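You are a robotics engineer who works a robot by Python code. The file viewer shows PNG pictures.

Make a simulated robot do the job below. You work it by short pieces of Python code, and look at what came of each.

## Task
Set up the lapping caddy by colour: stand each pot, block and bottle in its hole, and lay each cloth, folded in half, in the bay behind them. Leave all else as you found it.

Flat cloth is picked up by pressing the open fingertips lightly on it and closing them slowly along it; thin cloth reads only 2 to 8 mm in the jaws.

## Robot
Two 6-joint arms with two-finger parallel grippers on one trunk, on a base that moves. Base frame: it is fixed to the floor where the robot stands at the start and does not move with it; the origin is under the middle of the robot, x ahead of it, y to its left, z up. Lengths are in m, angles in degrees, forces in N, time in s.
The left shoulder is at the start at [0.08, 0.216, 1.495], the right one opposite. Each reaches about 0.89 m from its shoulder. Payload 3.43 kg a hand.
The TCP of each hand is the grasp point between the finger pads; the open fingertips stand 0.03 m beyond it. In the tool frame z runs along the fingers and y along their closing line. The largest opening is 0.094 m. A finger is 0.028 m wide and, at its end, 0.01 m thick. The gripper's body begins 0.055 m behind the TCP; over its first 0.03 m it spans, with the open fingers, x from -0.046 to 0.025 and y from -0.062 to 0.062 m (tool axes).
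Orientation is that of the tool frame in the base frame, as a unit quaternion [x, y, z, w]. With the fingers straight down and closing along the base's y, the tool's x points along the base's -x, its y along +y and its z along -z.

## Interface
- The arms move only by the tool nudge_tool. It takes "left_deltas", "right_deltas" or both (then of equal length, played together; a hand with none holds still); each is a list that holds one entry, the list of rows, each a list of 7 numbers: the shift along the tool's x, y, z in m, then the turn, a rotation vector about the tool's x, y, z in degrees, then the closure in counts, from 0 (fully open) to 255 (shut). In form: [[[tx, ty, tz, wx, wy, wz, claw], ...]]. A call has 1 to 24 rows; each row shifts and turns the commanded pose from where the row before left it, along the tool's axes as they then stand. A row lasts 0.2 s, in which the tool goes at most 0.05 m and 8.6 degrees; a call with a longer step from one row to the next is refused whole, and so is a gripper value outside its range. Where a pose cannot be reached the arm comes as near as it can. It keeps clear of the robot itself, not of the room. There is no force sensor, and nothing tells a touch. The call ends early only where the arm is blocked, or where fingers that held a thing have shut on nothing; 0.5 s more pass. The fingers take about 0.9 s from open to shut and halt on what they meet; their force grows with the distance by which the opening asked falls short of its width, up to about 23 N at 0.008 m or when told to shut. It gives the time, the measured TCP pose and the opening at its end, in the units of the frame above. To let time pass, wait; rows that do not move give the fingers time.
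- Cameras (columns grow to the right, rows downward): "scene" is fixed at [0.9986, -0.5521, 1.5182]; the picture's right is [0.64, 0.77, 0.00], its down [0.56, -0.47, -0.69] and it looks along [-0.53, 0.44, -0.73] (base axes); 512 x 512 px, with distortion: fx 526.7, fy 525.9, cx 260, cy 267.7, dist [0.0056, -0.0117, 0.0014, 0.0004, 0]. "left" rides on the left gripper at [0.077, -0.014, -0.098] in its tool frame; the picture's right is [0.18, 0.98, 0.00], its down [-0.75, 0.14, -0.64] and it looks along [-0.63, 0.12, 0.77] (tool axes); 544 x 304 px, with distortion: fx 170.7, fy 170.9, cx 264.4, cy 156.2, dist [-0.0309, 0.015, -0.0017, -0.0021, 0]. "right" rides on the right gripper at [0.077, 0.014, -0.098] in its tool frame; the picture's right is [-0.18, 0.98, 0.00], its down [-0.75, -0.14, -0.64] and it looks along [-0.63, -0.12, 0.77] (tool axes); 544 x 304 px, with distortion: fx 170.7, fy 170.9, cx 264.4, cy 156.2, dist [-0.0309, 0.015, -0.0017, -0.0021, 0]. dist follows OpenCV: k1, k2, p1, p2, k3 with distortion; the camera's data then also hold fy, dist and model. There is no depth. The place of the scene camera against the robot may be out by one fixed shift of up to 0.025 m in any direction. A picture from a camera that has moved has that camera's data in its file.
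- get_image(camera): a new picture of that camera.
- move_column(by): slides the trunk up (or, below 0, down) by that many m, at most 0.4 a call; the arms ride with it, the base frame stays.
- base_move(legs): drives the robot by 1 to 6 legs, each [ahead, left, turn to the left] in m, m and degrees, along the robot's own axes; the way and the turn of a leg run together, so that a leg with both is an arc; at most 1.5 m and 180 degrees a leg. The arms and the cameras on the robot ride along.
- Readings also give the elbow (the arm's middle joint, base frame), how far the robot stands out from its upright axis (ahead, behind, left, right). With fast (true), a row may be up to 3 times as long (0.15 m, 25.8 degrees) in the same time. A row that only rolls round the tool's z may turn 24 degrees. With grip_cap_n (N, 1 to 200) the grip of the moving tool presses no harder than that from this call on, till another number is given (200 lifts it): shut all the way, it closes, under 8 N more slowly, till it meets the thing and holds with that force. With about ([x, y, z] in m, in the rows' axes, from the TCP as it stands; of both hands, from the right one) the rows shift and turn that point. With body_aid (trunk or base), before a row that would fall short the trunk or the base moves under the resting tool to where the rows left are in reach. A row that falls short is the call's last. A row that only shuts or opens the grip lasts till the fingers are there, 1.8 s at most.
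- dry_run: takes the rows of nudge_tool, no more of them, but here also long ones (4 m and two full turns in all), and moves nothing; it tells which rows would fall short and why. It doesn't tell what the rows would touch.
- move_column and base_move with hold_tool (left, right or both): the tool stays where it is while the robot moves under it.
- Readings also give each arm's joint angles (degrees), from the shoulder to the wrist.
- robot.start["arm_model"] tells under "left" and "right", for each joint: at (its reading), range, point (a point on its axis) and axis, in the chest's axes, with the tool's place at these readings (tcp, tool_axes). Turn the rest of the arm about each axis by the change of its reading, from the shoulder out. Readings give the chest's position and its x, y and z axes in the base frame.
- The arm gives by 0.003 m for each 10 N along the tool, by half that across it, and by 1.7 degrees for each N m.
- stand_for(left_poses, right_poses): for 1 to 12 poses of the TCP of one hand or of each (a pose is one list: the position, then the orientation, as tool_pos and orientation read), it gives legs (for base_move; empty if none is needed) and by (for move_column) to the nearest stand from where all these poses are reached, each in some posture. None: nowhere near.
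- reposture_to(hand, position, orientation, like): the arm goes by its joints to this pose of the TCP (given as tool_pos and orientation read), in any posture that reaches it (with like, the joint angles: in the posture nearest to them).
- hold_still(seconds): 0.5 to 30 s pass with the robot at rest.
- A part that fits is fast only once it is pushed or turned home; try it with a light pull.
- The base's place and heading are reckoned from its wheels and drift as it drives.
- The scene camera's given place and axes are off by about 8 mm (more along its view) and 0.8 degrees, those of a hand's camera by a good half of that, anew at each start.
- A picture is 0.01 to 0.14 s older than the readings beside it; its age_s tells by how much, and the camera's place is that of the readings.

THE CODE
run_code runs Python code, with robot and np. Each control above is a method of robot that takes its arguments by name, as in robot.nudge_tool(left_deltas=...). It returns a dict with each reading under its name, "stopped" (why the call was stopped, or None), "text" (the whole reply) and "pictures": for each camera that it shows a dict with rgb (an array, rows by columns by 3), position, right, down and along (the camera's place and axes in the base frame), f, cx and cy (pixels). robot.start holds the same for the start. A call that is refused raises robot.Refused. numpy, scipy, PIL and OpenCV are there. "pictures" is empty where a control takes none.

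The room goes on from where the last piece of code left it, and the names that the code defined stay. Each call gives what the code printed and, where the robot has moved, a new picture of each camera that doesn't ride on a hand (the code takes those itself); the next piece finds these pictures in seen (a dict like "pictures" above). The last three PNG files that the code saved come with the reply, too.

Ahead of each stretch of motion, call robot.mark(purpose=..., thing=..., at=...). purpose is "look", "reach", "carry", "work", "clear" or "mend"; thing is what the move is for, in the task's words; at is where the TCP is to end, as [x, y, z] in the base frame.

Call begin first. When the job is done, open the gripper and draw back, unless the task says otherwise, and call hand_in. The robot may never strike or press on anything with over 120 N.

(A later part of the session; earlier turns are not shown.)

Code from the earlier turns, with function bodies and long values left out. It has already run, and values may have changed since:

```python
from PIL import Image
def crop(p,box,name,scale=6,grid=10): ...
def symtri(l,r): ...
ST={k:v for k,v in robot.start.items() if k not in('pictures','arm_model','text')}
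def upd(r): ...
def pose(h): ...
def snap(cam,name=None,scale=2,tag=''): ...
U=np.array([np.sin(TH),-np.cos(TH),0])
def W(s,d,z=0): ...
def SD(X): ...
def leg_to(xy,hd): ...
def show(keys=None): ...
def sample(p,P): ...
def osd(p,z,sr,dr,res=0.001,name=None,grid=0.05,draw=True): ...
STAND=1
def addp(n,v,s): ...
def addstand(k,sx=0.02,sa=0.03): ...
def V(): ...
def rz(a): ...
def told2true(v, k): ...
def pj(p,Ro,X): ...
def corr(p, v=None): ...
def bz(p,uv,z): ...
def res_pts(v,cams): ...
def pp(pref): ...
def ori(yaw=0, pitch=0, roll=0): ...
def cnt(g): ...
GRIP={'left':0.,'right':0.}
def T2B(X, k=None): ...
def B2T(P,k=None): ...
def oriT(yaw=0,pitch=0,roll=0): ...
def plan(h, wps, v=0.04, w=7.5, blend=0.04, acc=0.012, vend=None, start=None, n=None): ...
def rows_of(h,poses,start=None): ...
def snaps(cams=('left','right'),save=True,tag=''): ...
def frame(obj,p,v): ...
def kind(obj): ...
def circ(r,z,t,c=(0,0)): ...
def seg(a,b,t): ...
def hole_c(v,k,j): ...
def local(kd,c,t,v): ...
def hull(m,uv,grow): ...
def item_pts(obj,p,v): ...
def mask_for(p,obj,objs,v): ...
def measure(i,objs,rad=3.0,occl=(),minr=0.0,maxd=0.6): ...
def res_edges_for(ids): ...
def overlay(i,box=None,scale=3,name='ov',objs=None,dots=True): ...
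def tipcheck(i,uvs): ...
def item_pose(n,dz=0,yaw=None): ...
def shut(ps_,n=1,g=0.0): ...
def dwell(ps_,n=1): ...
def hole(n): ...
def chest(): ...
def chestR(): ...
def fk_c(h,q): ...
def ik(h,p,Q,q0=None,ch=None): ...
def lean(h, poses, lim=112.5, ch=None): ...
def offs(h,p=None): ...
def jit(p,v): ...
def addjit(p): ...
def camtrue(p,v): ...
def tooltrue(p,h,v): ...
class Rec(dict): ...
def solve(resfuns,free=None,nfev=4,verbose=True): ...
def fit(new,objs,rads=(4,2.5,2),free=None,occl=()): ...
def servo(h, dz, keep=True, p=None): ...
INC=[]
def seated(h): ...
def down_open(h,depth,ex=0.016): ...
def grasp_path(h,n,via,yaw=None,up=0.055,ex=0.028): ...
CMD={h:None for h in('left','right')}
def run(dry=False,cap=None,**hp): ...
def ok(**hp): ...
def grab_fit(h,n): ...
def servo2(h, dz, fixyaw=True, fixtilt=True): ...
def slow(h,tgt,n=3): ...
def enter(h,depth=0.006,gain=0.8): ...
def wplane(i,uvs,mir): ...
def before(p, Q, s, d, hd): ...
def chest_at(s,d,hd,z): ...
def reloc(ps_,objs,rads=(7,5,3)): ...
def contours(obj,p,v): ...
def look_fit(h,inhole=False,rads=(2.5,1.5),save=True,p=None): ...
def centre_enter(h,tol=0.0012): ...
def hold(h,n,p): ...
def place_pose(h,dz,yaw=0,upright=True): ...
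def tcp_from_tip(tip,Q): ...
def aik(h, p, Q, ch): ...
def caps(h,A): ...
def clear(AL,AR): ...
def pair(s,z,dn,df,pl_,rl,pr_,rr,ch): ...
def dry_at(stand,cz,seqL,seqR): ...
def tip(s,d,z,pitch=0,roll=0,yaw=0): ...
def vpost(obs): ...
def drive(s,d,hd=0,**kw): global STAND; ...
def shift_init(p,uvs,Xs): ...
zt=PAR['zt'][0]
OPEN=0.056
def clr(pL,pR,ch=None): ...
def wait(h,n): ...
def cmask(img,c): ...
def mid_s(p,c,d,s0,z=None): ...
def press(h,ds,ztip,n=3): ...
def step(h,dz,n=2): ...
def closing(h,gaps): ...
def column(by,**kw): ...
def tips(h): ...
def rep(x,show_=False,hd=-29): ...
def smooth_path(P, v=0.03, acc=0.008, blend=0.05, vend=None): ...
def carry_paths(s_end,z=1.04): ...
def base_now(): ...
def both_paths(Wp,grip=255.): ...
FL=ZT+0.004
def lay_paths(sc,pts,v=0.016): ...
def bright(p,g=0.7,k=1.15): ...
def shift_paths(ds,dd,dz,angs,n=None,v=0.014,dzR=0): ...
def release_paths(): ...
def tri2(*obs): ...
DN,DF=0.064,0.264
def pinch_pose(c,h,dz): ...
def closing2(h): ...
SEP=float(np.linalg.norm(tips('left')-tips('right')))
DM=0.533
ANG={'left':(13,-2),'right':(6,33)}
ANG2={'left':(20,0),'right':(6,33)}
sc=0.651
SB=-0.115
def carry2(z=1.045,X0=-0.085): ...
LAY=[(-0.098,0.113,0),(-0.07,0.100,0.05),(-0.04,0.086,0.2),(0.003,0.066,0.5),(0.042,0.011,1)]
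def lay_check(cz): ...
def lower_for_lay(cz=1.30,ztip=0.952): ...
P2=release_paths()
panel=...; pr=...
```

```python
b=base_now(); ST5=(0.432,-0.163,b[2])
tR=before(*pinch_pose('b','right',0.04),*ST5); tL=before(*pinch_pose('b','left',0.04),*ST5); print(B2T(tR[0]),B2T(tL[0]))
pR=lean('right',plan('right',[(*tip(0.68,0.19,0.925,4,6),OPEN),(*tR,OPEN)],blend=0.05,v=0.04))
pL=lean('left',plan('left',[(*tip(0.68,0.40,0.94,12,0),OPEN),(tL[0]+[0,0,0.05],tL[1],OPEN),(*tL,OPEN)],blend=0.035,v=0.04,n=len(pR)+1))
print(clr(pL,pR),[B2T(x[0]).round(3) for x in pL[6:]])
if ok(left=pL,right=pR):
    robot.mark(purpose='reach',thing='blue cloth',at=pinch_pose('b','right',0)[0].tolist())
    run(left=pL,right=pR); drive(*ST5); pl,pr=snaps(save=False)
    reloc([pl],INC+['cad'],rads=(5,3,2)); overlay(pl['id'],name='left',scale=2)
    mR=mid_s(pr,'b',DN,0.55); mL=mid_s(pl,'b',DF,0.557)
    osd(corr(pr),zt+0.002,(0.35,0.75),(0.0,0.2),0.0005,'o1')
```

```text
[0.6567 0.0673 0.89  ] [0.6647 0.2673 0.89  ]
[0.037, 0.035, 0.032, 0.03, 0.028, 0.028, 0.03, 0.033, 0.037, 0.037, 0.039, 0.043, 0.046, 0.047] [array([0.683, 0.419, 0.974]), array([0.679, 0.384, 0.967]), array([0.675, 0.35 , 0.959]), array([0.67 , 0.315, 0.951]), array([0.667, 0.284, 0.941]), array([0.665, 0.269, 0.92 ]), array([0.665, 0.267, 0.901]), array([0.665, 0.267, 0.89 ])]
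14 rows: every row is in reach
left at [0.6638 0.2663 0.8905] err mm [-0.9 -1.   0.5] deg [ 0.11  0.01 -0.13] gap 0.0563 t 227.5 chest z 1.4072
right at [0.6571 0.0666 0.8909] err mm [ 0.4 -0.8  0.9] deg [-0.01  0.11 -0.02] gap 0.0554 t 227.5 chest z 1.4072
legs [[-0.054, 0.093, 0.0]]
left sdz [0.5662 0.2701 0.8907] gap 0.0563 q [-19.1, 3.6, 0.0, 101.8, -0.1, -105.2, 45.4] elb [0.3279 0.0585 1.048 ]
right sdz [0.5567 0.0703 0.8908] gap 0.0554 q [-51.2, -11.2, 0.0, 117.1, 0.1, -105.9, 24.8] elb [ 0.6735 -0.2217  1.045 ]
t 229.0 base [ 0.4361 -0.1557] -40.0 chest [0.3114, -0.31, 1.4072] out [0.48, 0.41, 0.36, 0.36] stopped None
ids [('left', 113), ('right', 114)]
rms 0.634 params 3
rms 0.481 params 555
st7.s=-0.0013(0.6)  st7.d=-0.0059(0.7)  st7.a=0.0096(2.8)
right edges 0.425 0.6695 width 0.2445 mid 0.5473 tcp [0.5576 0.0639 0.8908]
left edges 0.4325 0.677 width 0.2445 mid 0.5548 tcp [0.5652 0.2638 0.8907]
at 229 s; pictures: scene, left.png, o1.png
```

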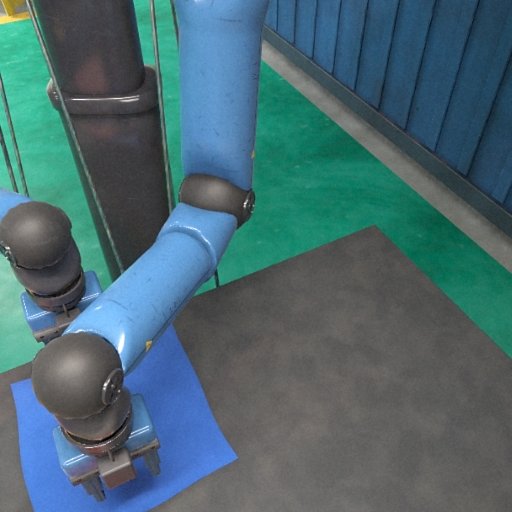

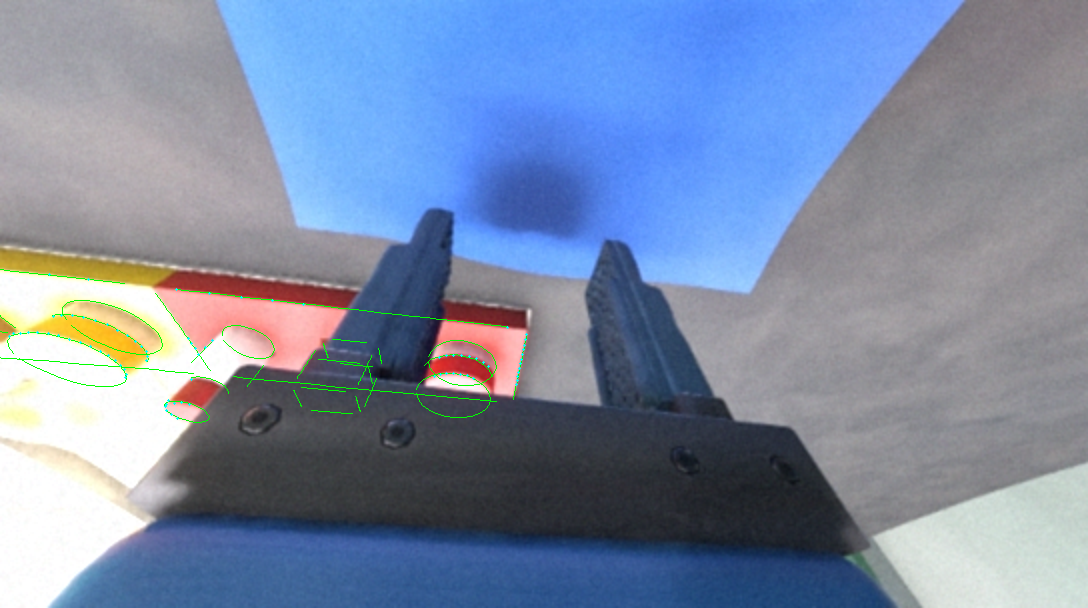

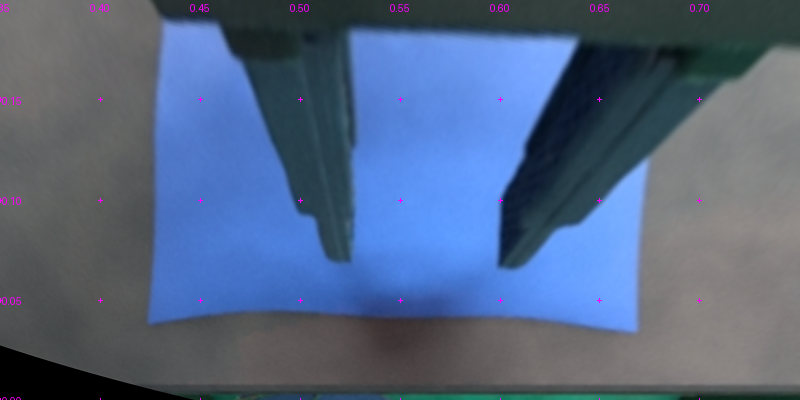

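```python
def land(h,s,ztip):
    p,Q=pose(h); t=p+(s-B2T(p)[0])*U; t[2]=ztip+0.03; dz=t[2]-p[2]
    return [(np.r_[p[:2]+(t[:2]-p[:2])*a,p[2]+dz*f],Q,GRIP[h]) for a,f in((0.3,0.15),(0.75,0.42),(1,0.68),(1,0.86),(1,0.95),(1,1))]
P2={'left':land('left',mL,0.8197),'right':land('right',mR,0.8197)}
if ok(**P2):
    run(**P2); give={h:pose(h)[0][2]-0.8497 for h in ANG}; print(give)
    pl,pr=snaps(save=False); mid_s(pr,'b',DN,0.55); mid_s(pl,'b',DF,0.557)
    if min(give.values())>0.001:
        robot.mark(purpose='work',thing='blue cloth',at=pose('right')[0].tolist())
        gs=[0.049,0.043,0.037,0.031,0.025,0.019,0.013,0.0]
        run(left=closing('left',gs),right=closing('right',gs)); pl,pr=snaps(); mid_s(pr,'b',DN,0.55); mid_s(pl,'b',DF,0.557)
```

```text
6 rows: every row is in reach
left at [0.5524 0.2639 0.8516] err mm [-2.4  0.2  1.9] deg [ 0.01 -0.11 -0.  ] gap 0.0563 t 230.3 chest z 1.4074
right at [0.5449 0.0637 0.8515] err mm [-2.3 -0.1  1.8] deg [ 0.12 -0.11 -0.  ] gap 0.0554 t 230.3 chest z 1.4074
{'left': np.float64(0.0019000000000000128), 'right': np.float64(0.0018000000000000238)}
ids [('left', 115), ('right', 116)]
right edges 0.4255 0.669 width 0.2435 mid 0.5473 tcp [0.5449 0.0637 0.8515]
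left edges 0.4335 0.676 width 0.2425 mid 0.5548 tcp [0.5524 0.2639 0.8516]
left at [0.5532 0.2636 0.8517] err mm [ 0.8 -0.4  0.1] deg [ 0.01 -0.21 -0.  ] gap 0.0023 t 239.2 chest z 1.4072
right at [0.5455 0.0641 0.8515] err mm [0.5 0.4 0. ] deg [-0.02  0.02  0.  ] gap 0.0034 t 239.2 chest z 1.4072
ids [('left', 117), ('right', 118)]
right edges 0.4425 0.651 width 0.2085 mid 0.5468 tcp [0.5455 0.0641 0.8515]
left edges 0.449 0.6585 width 0.2095 mid 0.5538 tcp [0.5532 0.2636 0.8517]
at 239 s; pictures: scene, left.png, right.png
```

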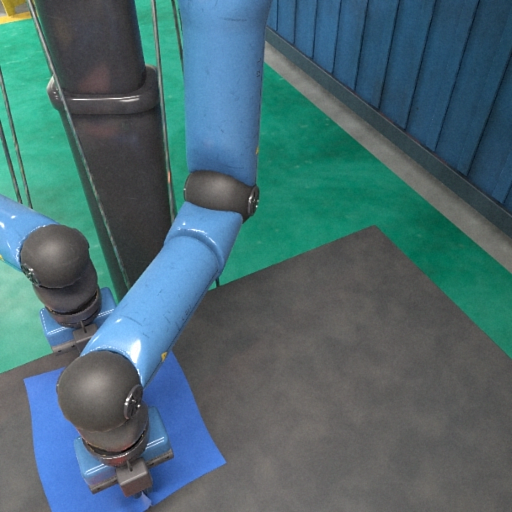

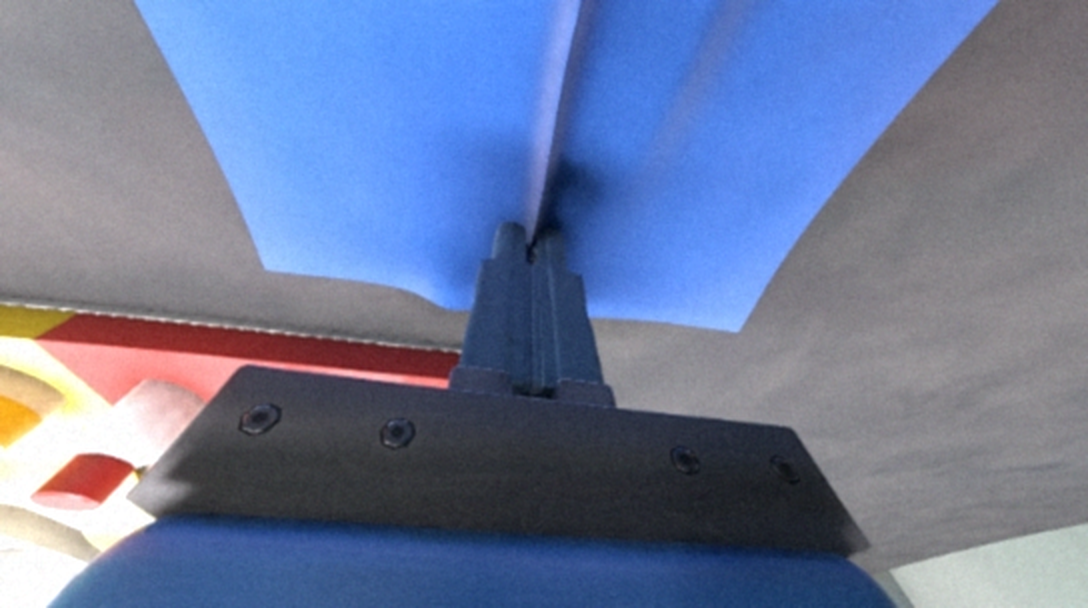

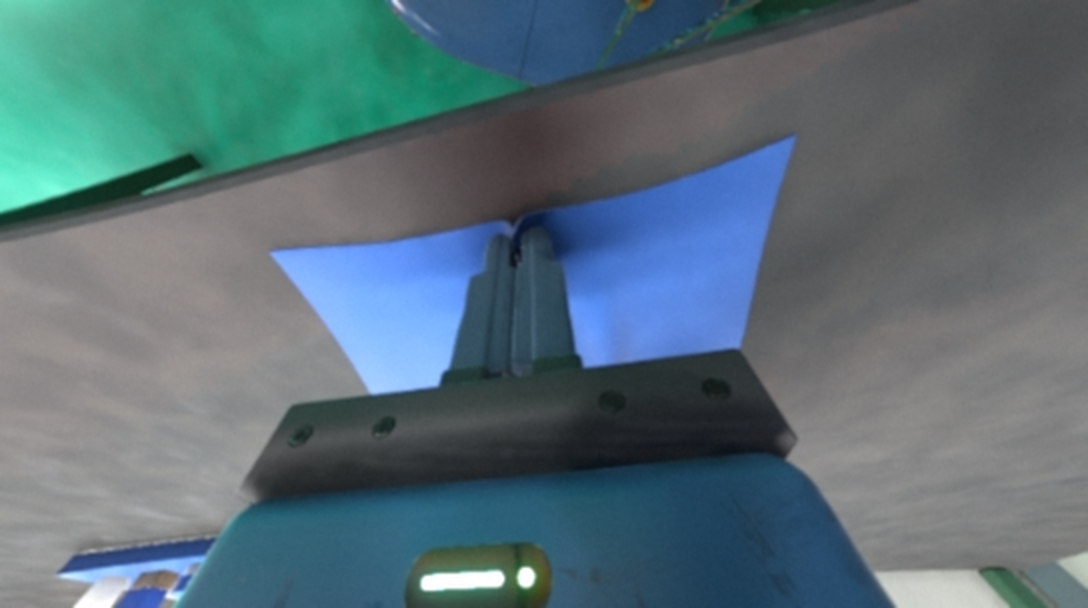

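```python
import inspect
print(tips('left'),tips('right'),base_now())
```

```text
[0.5532 0.2637 0.8217] [0.5454 0.0641 0.8215] (np.float64(0.4386237785309728), np.float64(-0.16322715105361718), np.float64(-28.651618925777996))
at 239 s; pictures: none, as the robot has not moved
```

```python
p=pose('left')[0]
robot.mark(purpose='carry',thing='blue cloth',at=[float(p[0]),float(p[1]),float(p[2]+0.095)])
column(0.095)
for h in CMD: CMD[h]=None
SEP=float(np.linalg.norm(tips('left')-tips('right'))); YAW0=-np.degrees(np.arctan2(*(tips('left')-tips('right'))[:2]))
sc=1.031
print(SEP,YAW0,tips('left'),tips('right'),ST['left_finger_gap'],ST['right_finger_gap'])
b=base_now(); P2=carry2(); print(ok(**P2))
print([ (aik(h,*P2[h][-1][:2],chestR())['D']) for h in P2])
print([max(aik(h,*x[:2],chestR())['D'] for x in P2[h]) for h in P2])
pl,pr=snaps()
```

```text
left sdz [0.5536 0.2703 0.9449] gap 0.0023 q [-18.1, 1.8, 0.0, 96.5, -0.2, -98.1, 44.4] elb [0.319  0.0517 1.141 ]
right sdz [0.5435 0.0704 0.9445] gap 0.0029 q [-53.0, -11.2, 0.0, 109.7, 0.4, -98.5, 26.7] elb [ 0.6745 -0.2215  1.139 ]
t 240.9 base [ 0.4356 -0.1557] -40.0 chest [0.3123, -0.3063, 1.5019] out [0.48, 0.41, 0.36, 0.36] stopped None
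0.20042186399712147 -2.34574414296644 [0.5524 0.2641 0.9149] [0.5442 0.0639 0.9145] 0.0023 0.0029
18 rows: every row is in reach
True
[np.float64(0.6384178894701439), np.float64(0.6654123727299179)]
[np.float64(0.6384178894701439), np.float64(0.6654123727299179)]
ids [('left', 119), ('right', 120)]
at 241 s; pictures: scene, left.png, right.png
```

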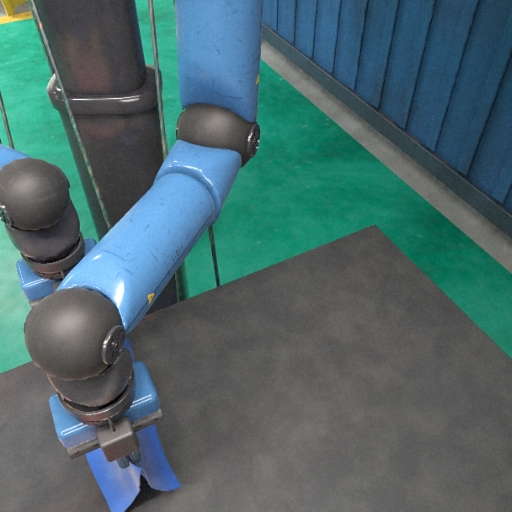

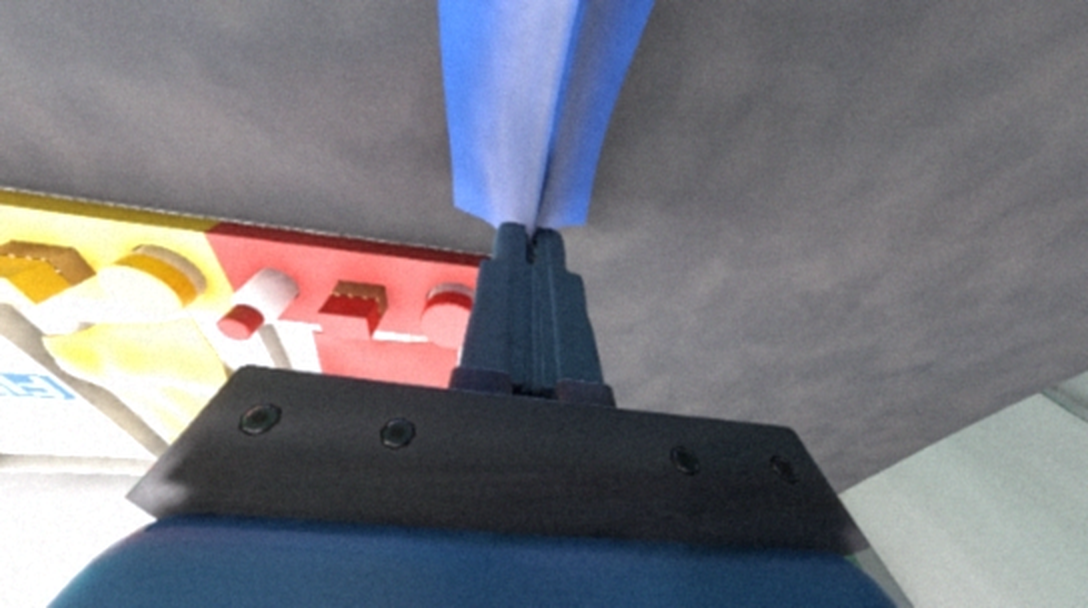

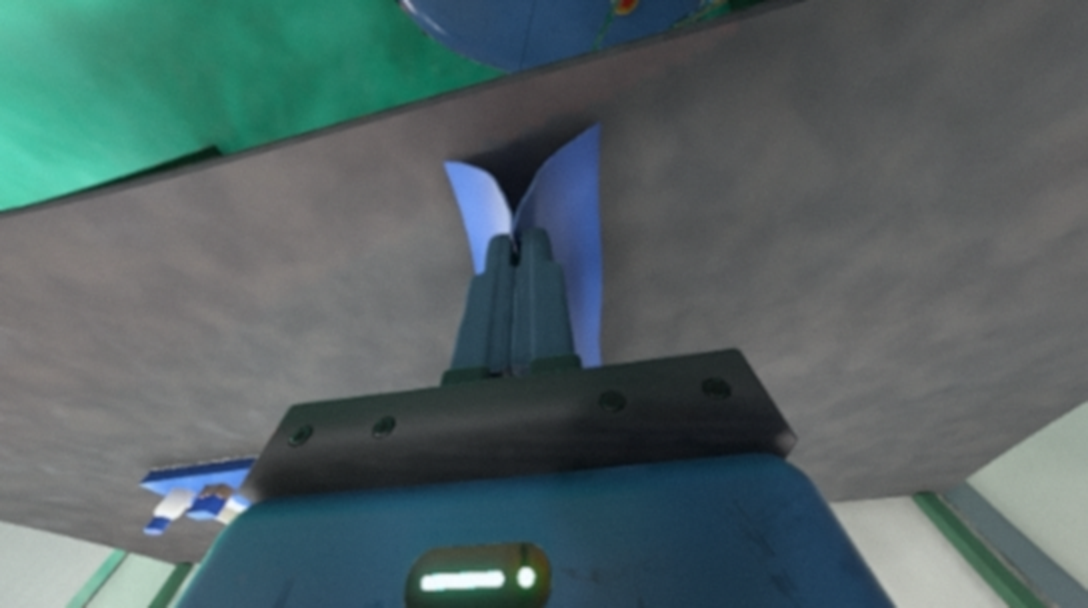

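```python
robot.mark(purpose='carry',thing='blue cloth',at=[float(x) for x in T2B([sc,DM,0.87])])
run(**P2)
print(ST['left_finger_gap'],ST['right_finger_gap'])
if min(ST['left_finger_gap'],ST['right_finger_gap'])>0.001:
    drive(sc+SB,-0.163,b[2])
    pl,pr=snaps()
    print(tips('left'),tips('right'))
```

```text
left at [0.4671 0.6265 1.0726] err mm [-0.5  0.1 -1.6] deg [-0.09 -0.06 -0.11] gap 0.0023 t 245.2 chest z 1.5019
right at [0.4846 0.4302 1.0709] err mm [-0.3  0.1  0.9] deg [-0.05 -0.29  0.11] gap 0.0029 t 245.2 chest z 1.5019
0.0023 0.0029
legs [[0.229, -0.419, 0.0]]
left sdz [0.9621 0.624  1.0723] gap 0.0023 q [11.6, 43.6, 0.0, 54.4, -1.7, -85.1, 16.6] elb [0.8579 0.2736 1.265 ]
right sdz [0.9768 0.4274 1.0704] gap 0.0029 q [-35.0, 48.4, 0.0, 39.9, 32.3, -80.1, 1.2] elb [1.1205 0.0926 1.289 ]
t 248.5 base [ 0.9198 -0.1628] -40.2 chest [0.212, -0.7832, 1.5019] out [0.74, 0.38, 0.4, 0.35] stopped None
ids [('left', 121), ('right', 122)]
[0.9588 0.6282 1.0431] [0.9581 0.4277 1.0452]
at 249 s; pictures: scene, left.png, right.png
```

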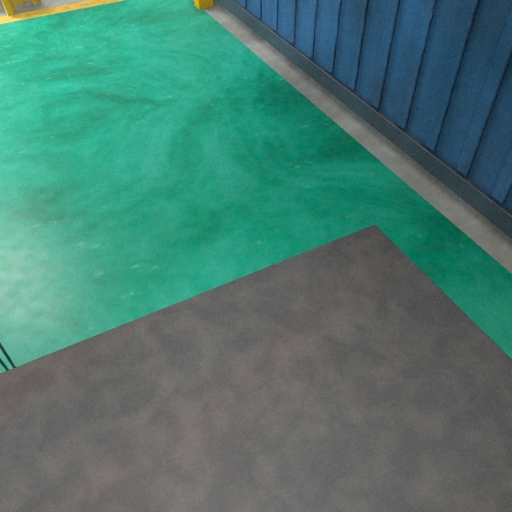

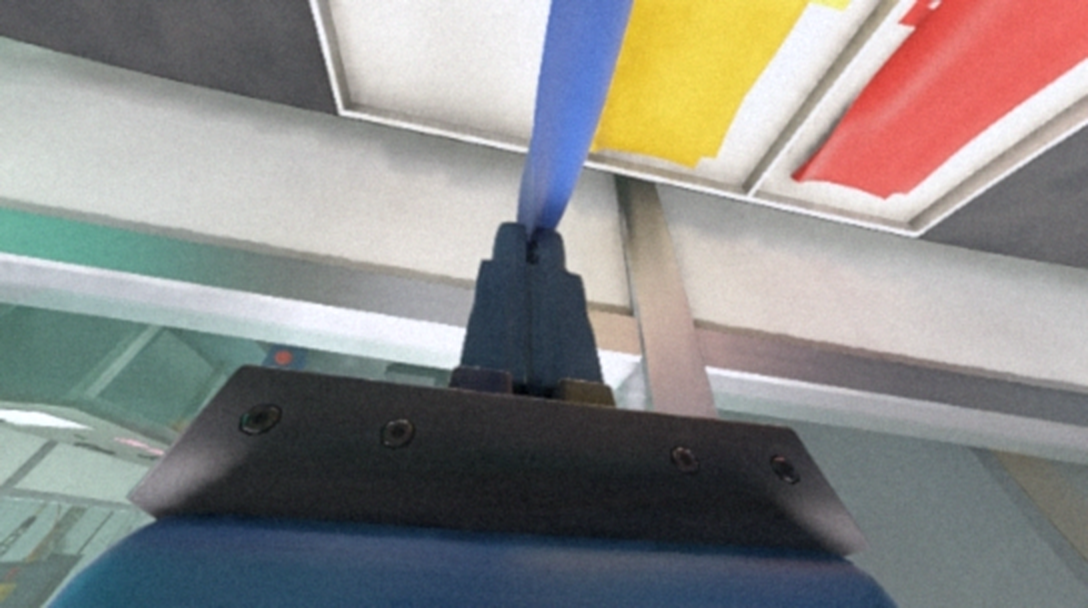

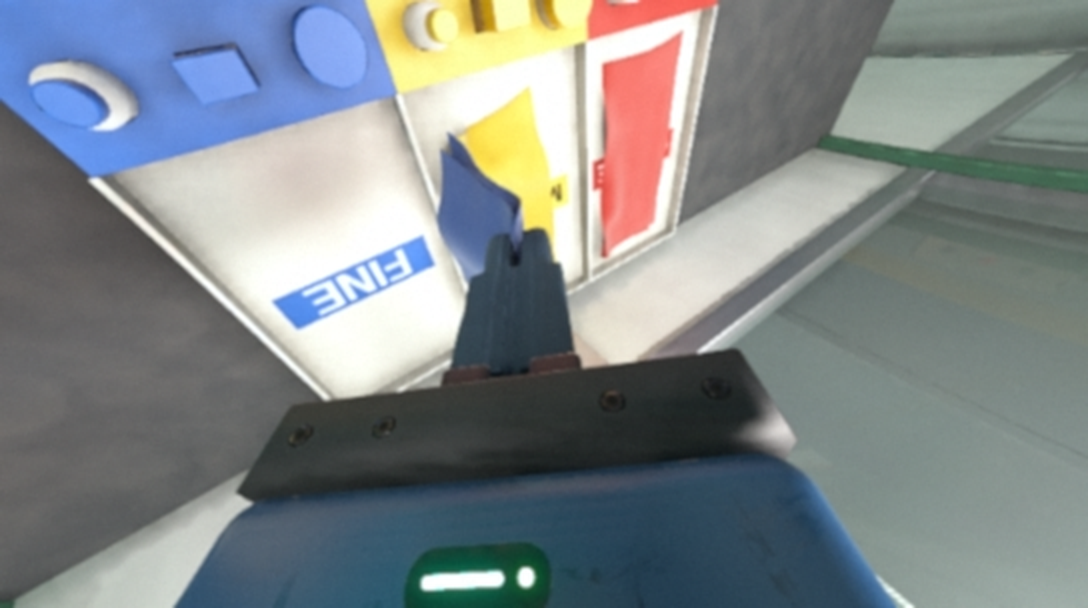

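```python
pp(f'st{STAND}.')
overlay(122,scale=2,objs=INC+['cad'],dots=False)
```

```text
st8.s=-0.0013(0.0)  st8.d=-0.0059(0.0)  st8.a=0.0096(0.0)
at 249 s; pictures: ov.png
```

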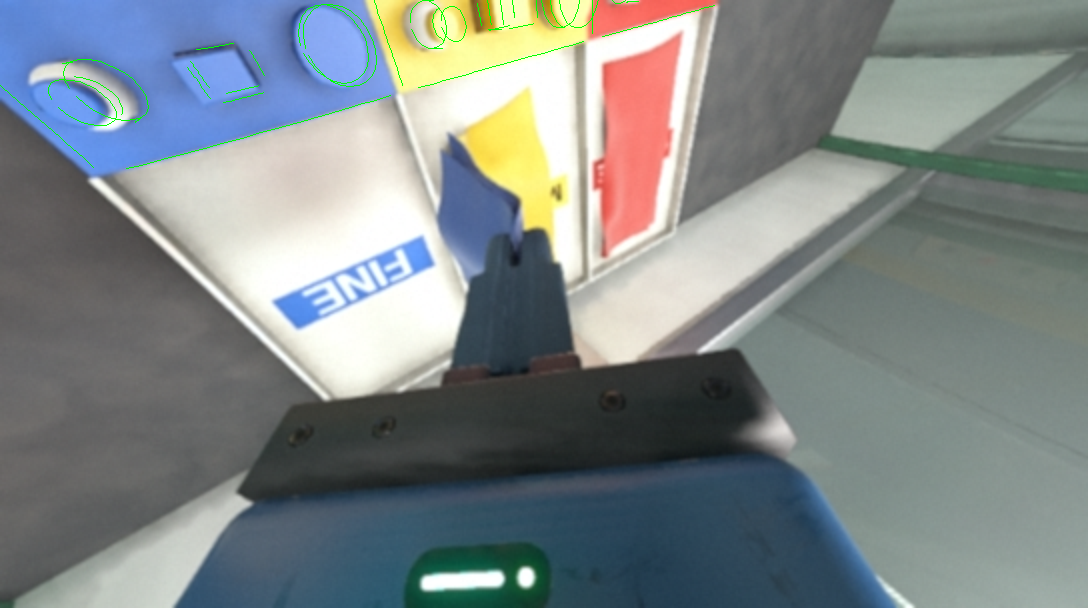

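```python
reloc([pr],INC+['cad'],rads=(6,4,3,2))
overlay(122,scale=2,objs=INC+['cad'],dots=False)
print(tips('left'),tips('right'),base_now())
lay_check(1.30)
panel([pl,pr],sc)
```

```text
rms 0.737 params 3
rms 0.483 params 564
st8.s=-0.0064(0.7)  st8.d=-0.0057(0.9)  st8.a=0.0088(1.8)
[0.954  0.6281 1.0431] [0.9532 0.4276 1.0452] (np.float64(0.9175191620040898), np.float64(-0.16571295688804152), np.float64(-28.893752742210467))
1.3 [  0.6717   0.6698 100.8491  95.4964  -0.0248]
at 249 s; pictures: ov.png, o1.png
```

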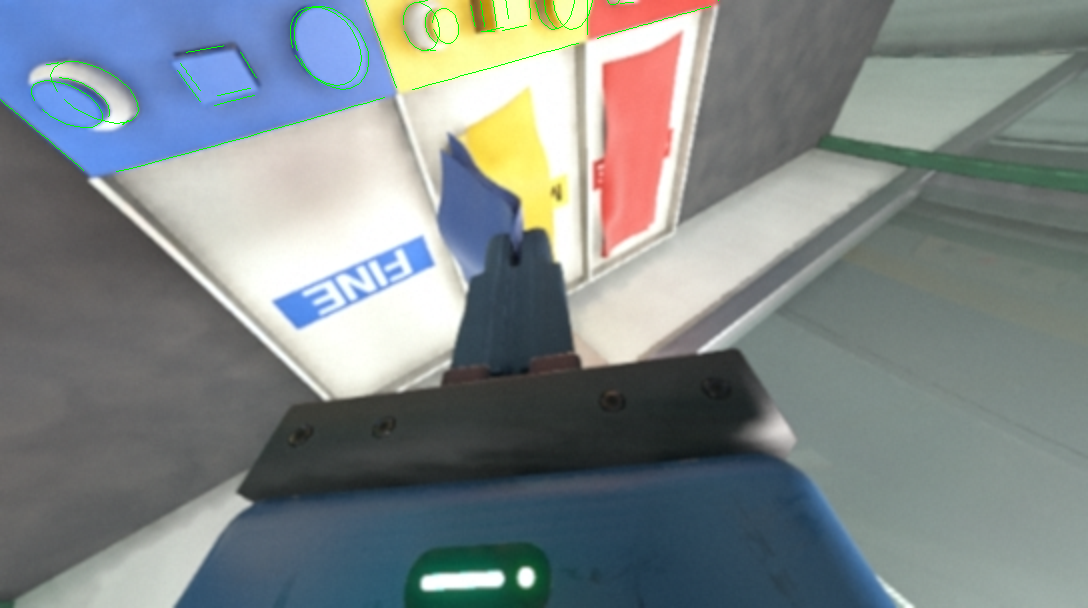

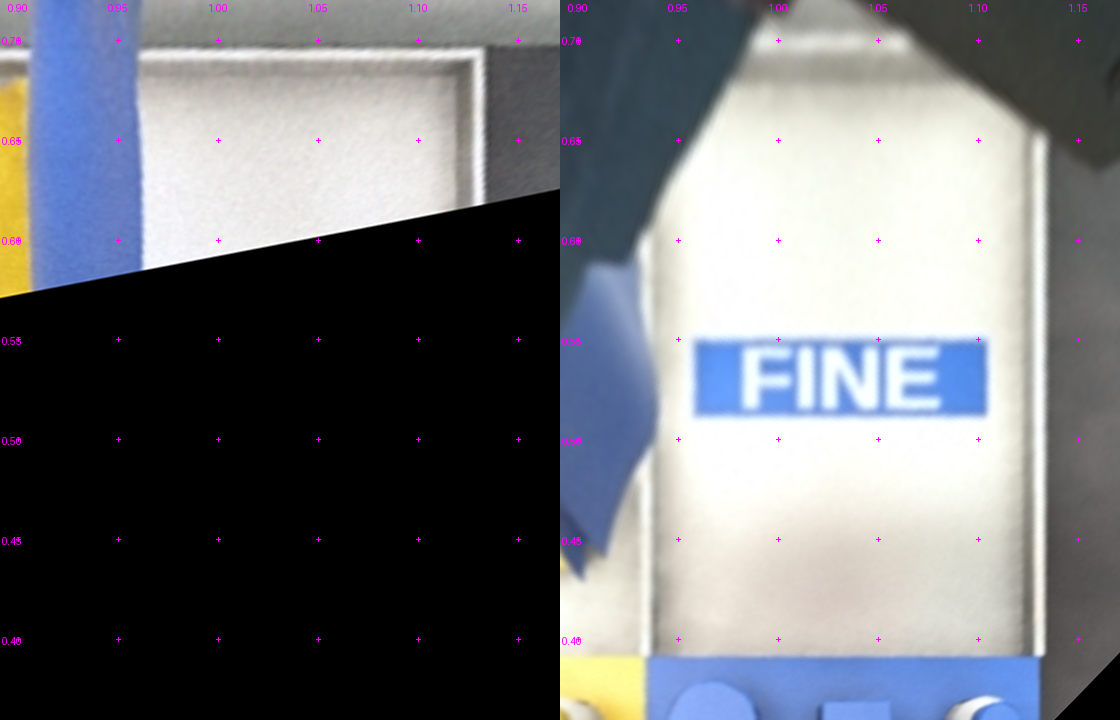

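```python
robot.mark(purpose='carry',thing='blue cloth',at=[float(x) for x in T2B([sc+0.04,DM,0.865])])
lower_for_lay()
pl,pr=snaps()
P2=lay_paths(sc,LAY); print(ok(**P2), [max(aik(h,*x[:2],chestR())['D'] for x in P2[h]) for h in P2])
```

```text
left sdz [0.964  0.6238 1.0728] gap 0.0023 q [11.6, 47.5, 0.0, 67.2, -1.8, -101.7, 16.1] elb [0.8633 0.2879 1.174 ]
right sdz [0.9783 0.4273 1.0709] gap 0.0029 q [-35.1, 49.1, 0.0, 58.5, 32.0, -96.5, 11.5] elb [1.1199 0.0955 1.182 ]
t 252.1 base [ 0.92   -0.1629] -40.2 chest [0.2111, -0.7856, 1.3914] out [0.74, 0.38, 0.4, 0.35] stopped None
left sdz [0.9638 0.6232 0.9823] gap 0.0023 q [11.6, 47.4, 0.0, 67.3, -1.8, -101.8, 16.1] elb [0.8633 0.2879 1.083 ]
right sdz [0.979  0.4273 0.9805] gap 0.0029 q [-35.0, 49.1, 0.0, 58.5, 32.0, -96.5, 11.5] elb [1.1199 0.0955 1.092 ]
t 253.8 base [ 0.92   -0.1628] -40.2 chest [0.2107, -0.7854, 1.3005] out [0.74, 0.38, 0.4, 0.35] stopped None
[0.9557 0.6274 0.9531] [0.9553 0.4276 0.9554]
ids [('left', 123), ('right', 124)]
15 rows: every row is in reach
True [np.float64(0.6715107382556214), np.float64(0.6706218311119687)]
at 254 s; pictures: scene, left.png, right.png
```

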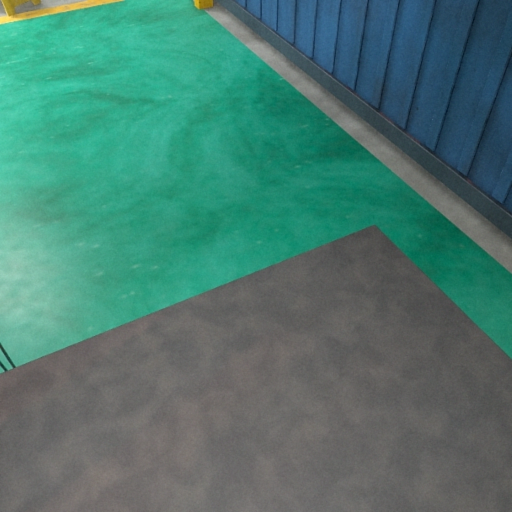

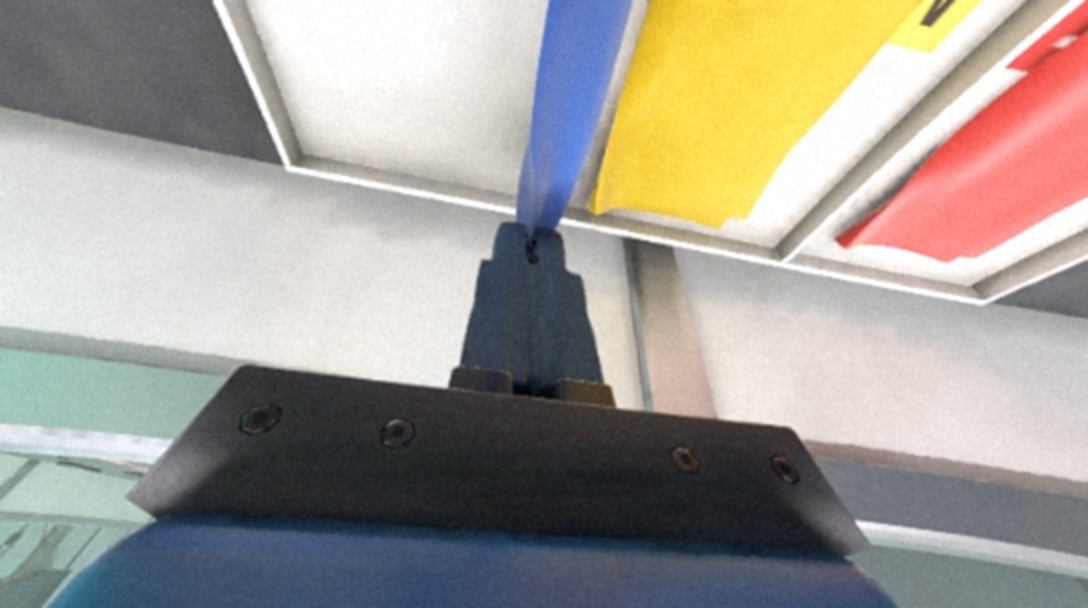

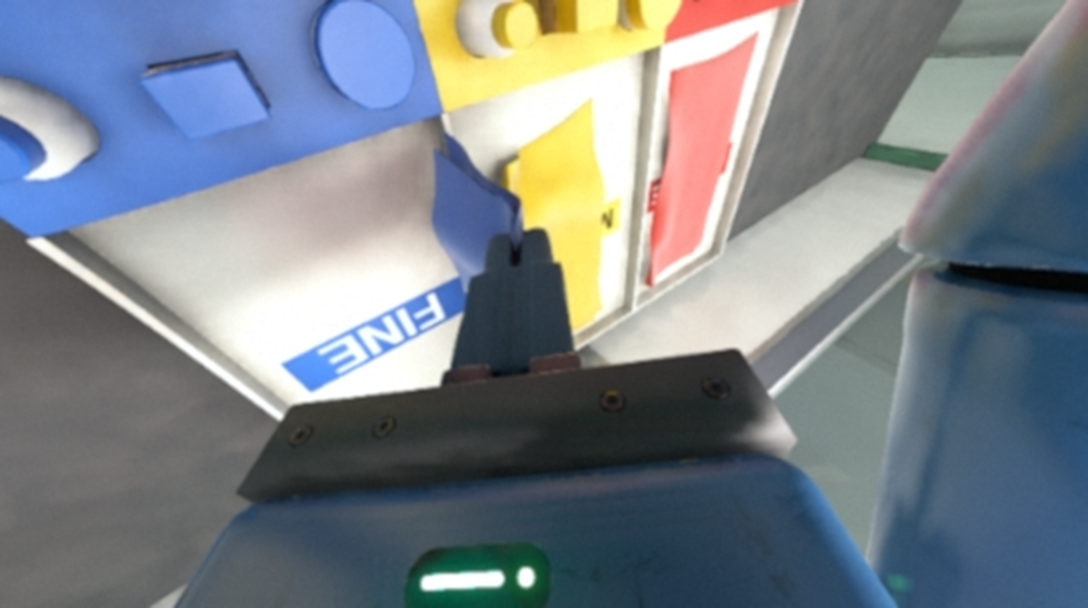

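```python
robot.mark(purpose='work',thing='blue cloth',at=[float(x) for x in T2B([sc+0.042,DM,0.865])])
run(**P2)
print(tips('left'),tips('right'))
pl,pr=snaps()
panel([pl,pr],sc)
```

```text
left at [1.0731 0.6229 0.8628] err mm [ 0.1 -0.1 -0.4] deg [-0.09  0.    0.  ] gap 0.0023 t 257.4 chest z 1.3004
right at [1.0891 0.4298 0.8656] err mm [-0.2 -0.4 -1.4] deg [ 0.18  0.11 -0.23] gap 0.0029 t 257.4 chest z 1.3004
[1.0731 0.6331 0.8346] [1.0727 0.4326 0.8406]
ids [('left', 125), ('right', 126)]
at 257 s; pictures: scene, left.png, right.png, o1.png
```

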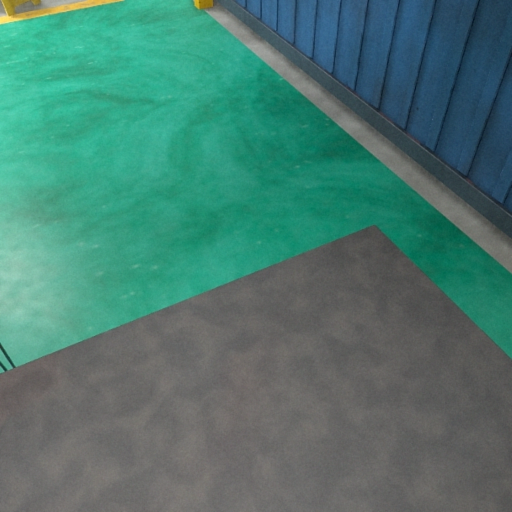

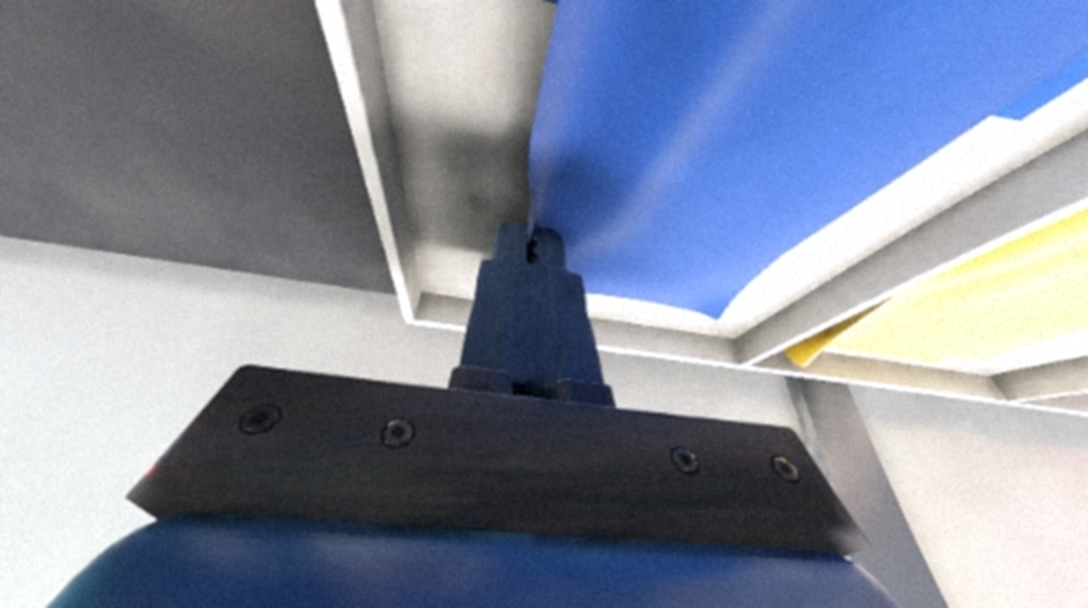

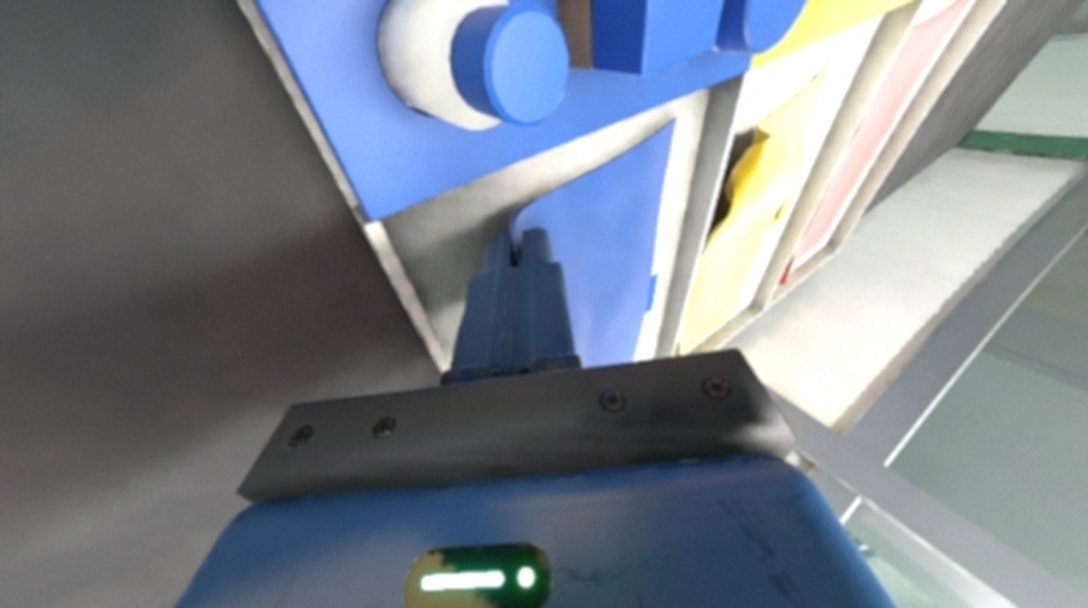

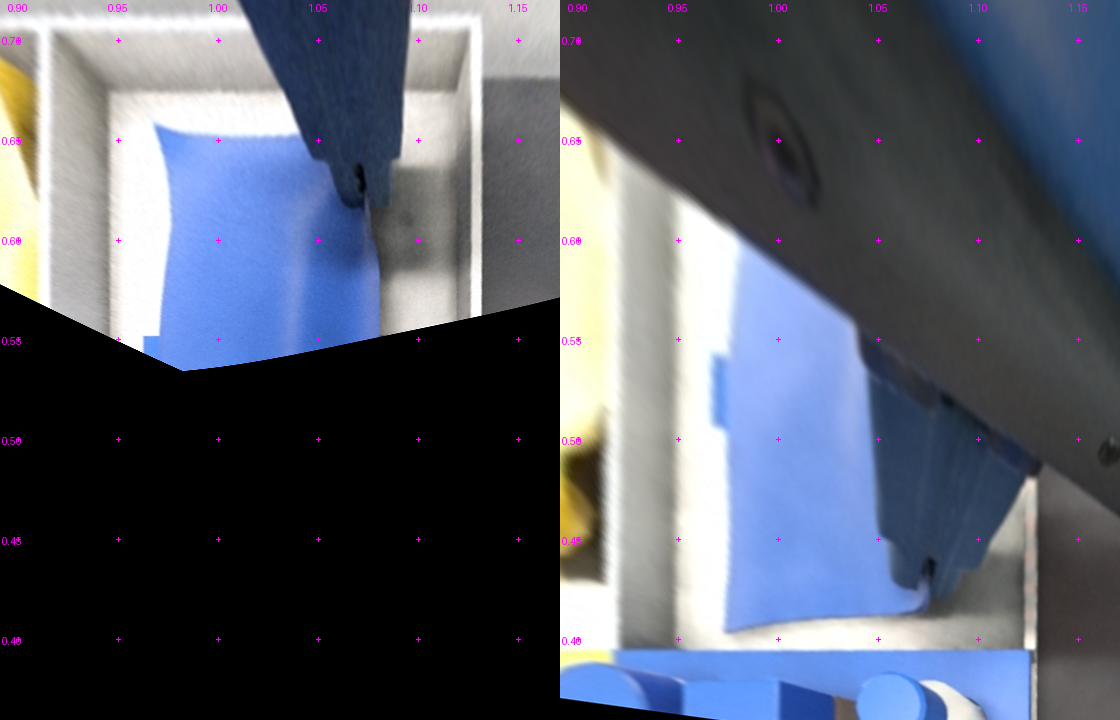

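```python
P2=release_paths(); print(ok(**P2))
robot.mark(purpose='clear',thing='blue cloth',at=[float(x) for x in P2['left'][-1][0]])
run(**P2)
pl,pr=snaps()
panel([pl,pr],sc)
```

```text
7 rows: every row is in reach
True
left at [1.0839 0.6196 0.9067] err mm [-1.3  0.6 -1.1] deg [-0.07  0.    0.  ] gap 0.0265 t 260.5 chest z 1.3004
right at [1.1157 0.4262 0.9112] err mm [-1.4  0.2  0.6] deg [0.16 0.07 0.29] gap 0.022 t 260.5 chest z 1.3004
ids [('left', 127), ('right', 128)]
at 260 s; pictures: scene, left.png, right.png, o1.png
```

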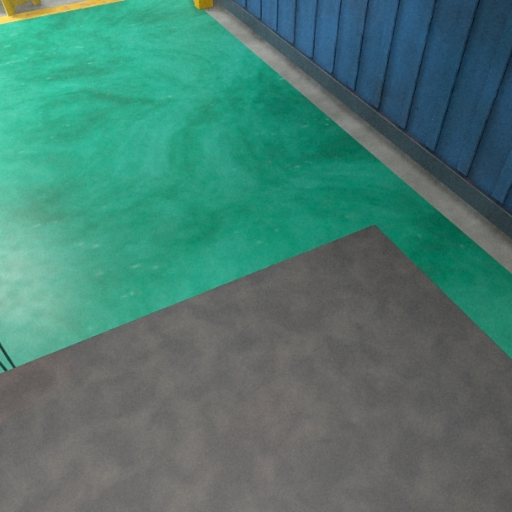

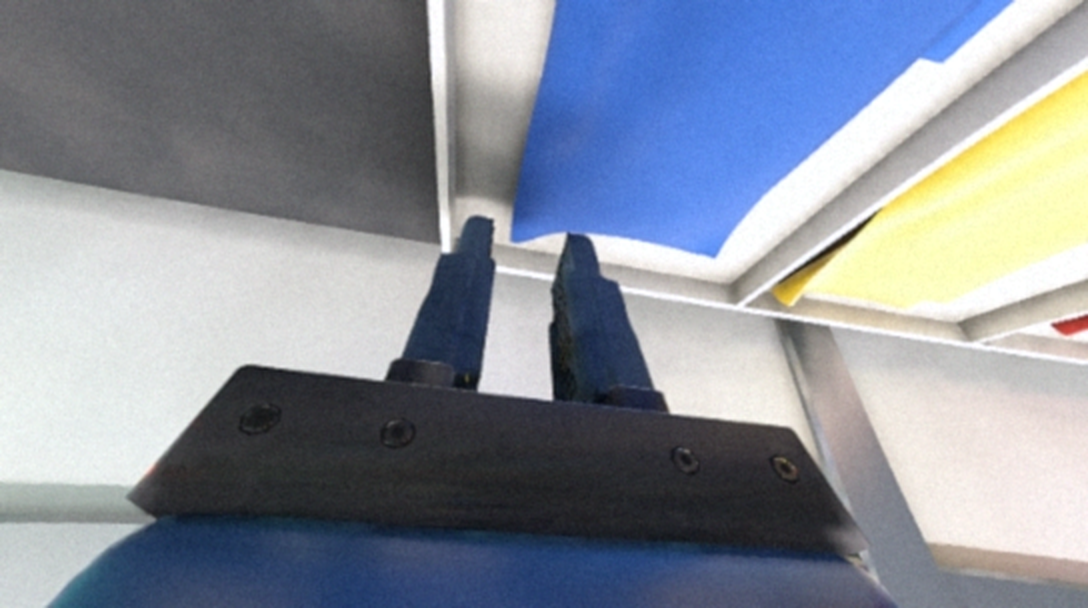

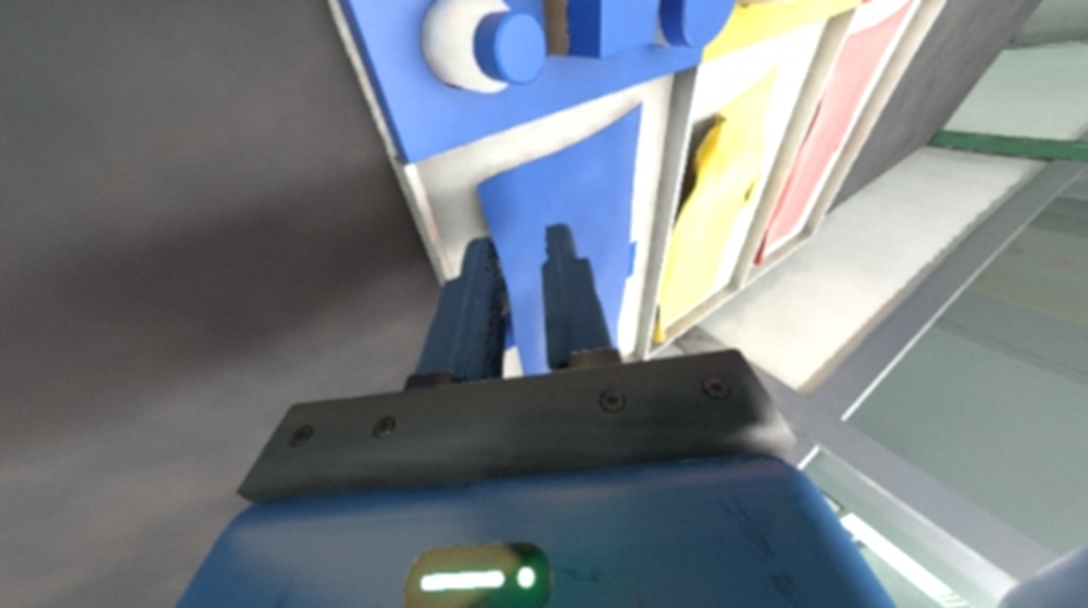

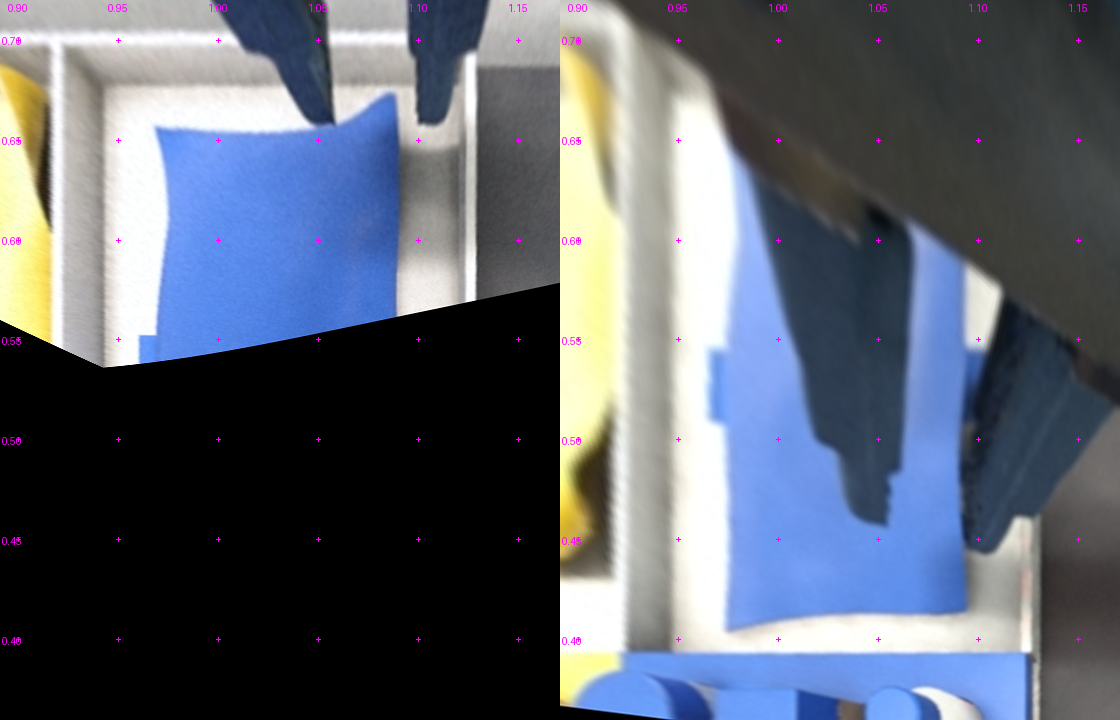

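```python
p=pose('left')[0]
robot.mark(purpose='clear',thing='blue cloth',at=[float(p[0]),float(p[1]),float(p[2]+0.09)])
column(1.39-ST['chest position'][2])
for h in CMD: CMD[h]=None
pl,pr=snaps()
panel([pl,pr],0.841)
```

```text
left sdz [1.0927 0.621  0.9956] gap 0.0265 q [-1.1, 51.7, 0.0, 43.9, -10.0, -78.4, 30.5] elb [0.9299 0.2751 1.195 ]
right sdz [1.1237 0.4271 0.9997] gap 0.022 q [-21.4, 48.3, 0.0, 47.3, 33.7, -93.8, -6.7] elb [1.1911 0.0908 1.177 ]
t 262.1 base [ 0.92   -0.1629] -40.2 chest [0.2113, -0.7858, 1.3899] out [0.8, 0.38, 0.35, 0.35] stopped None
ids [('left', 129), ('right', 130)]
at 262 s; pictures: scene, left.png, right.png, o1.png
```

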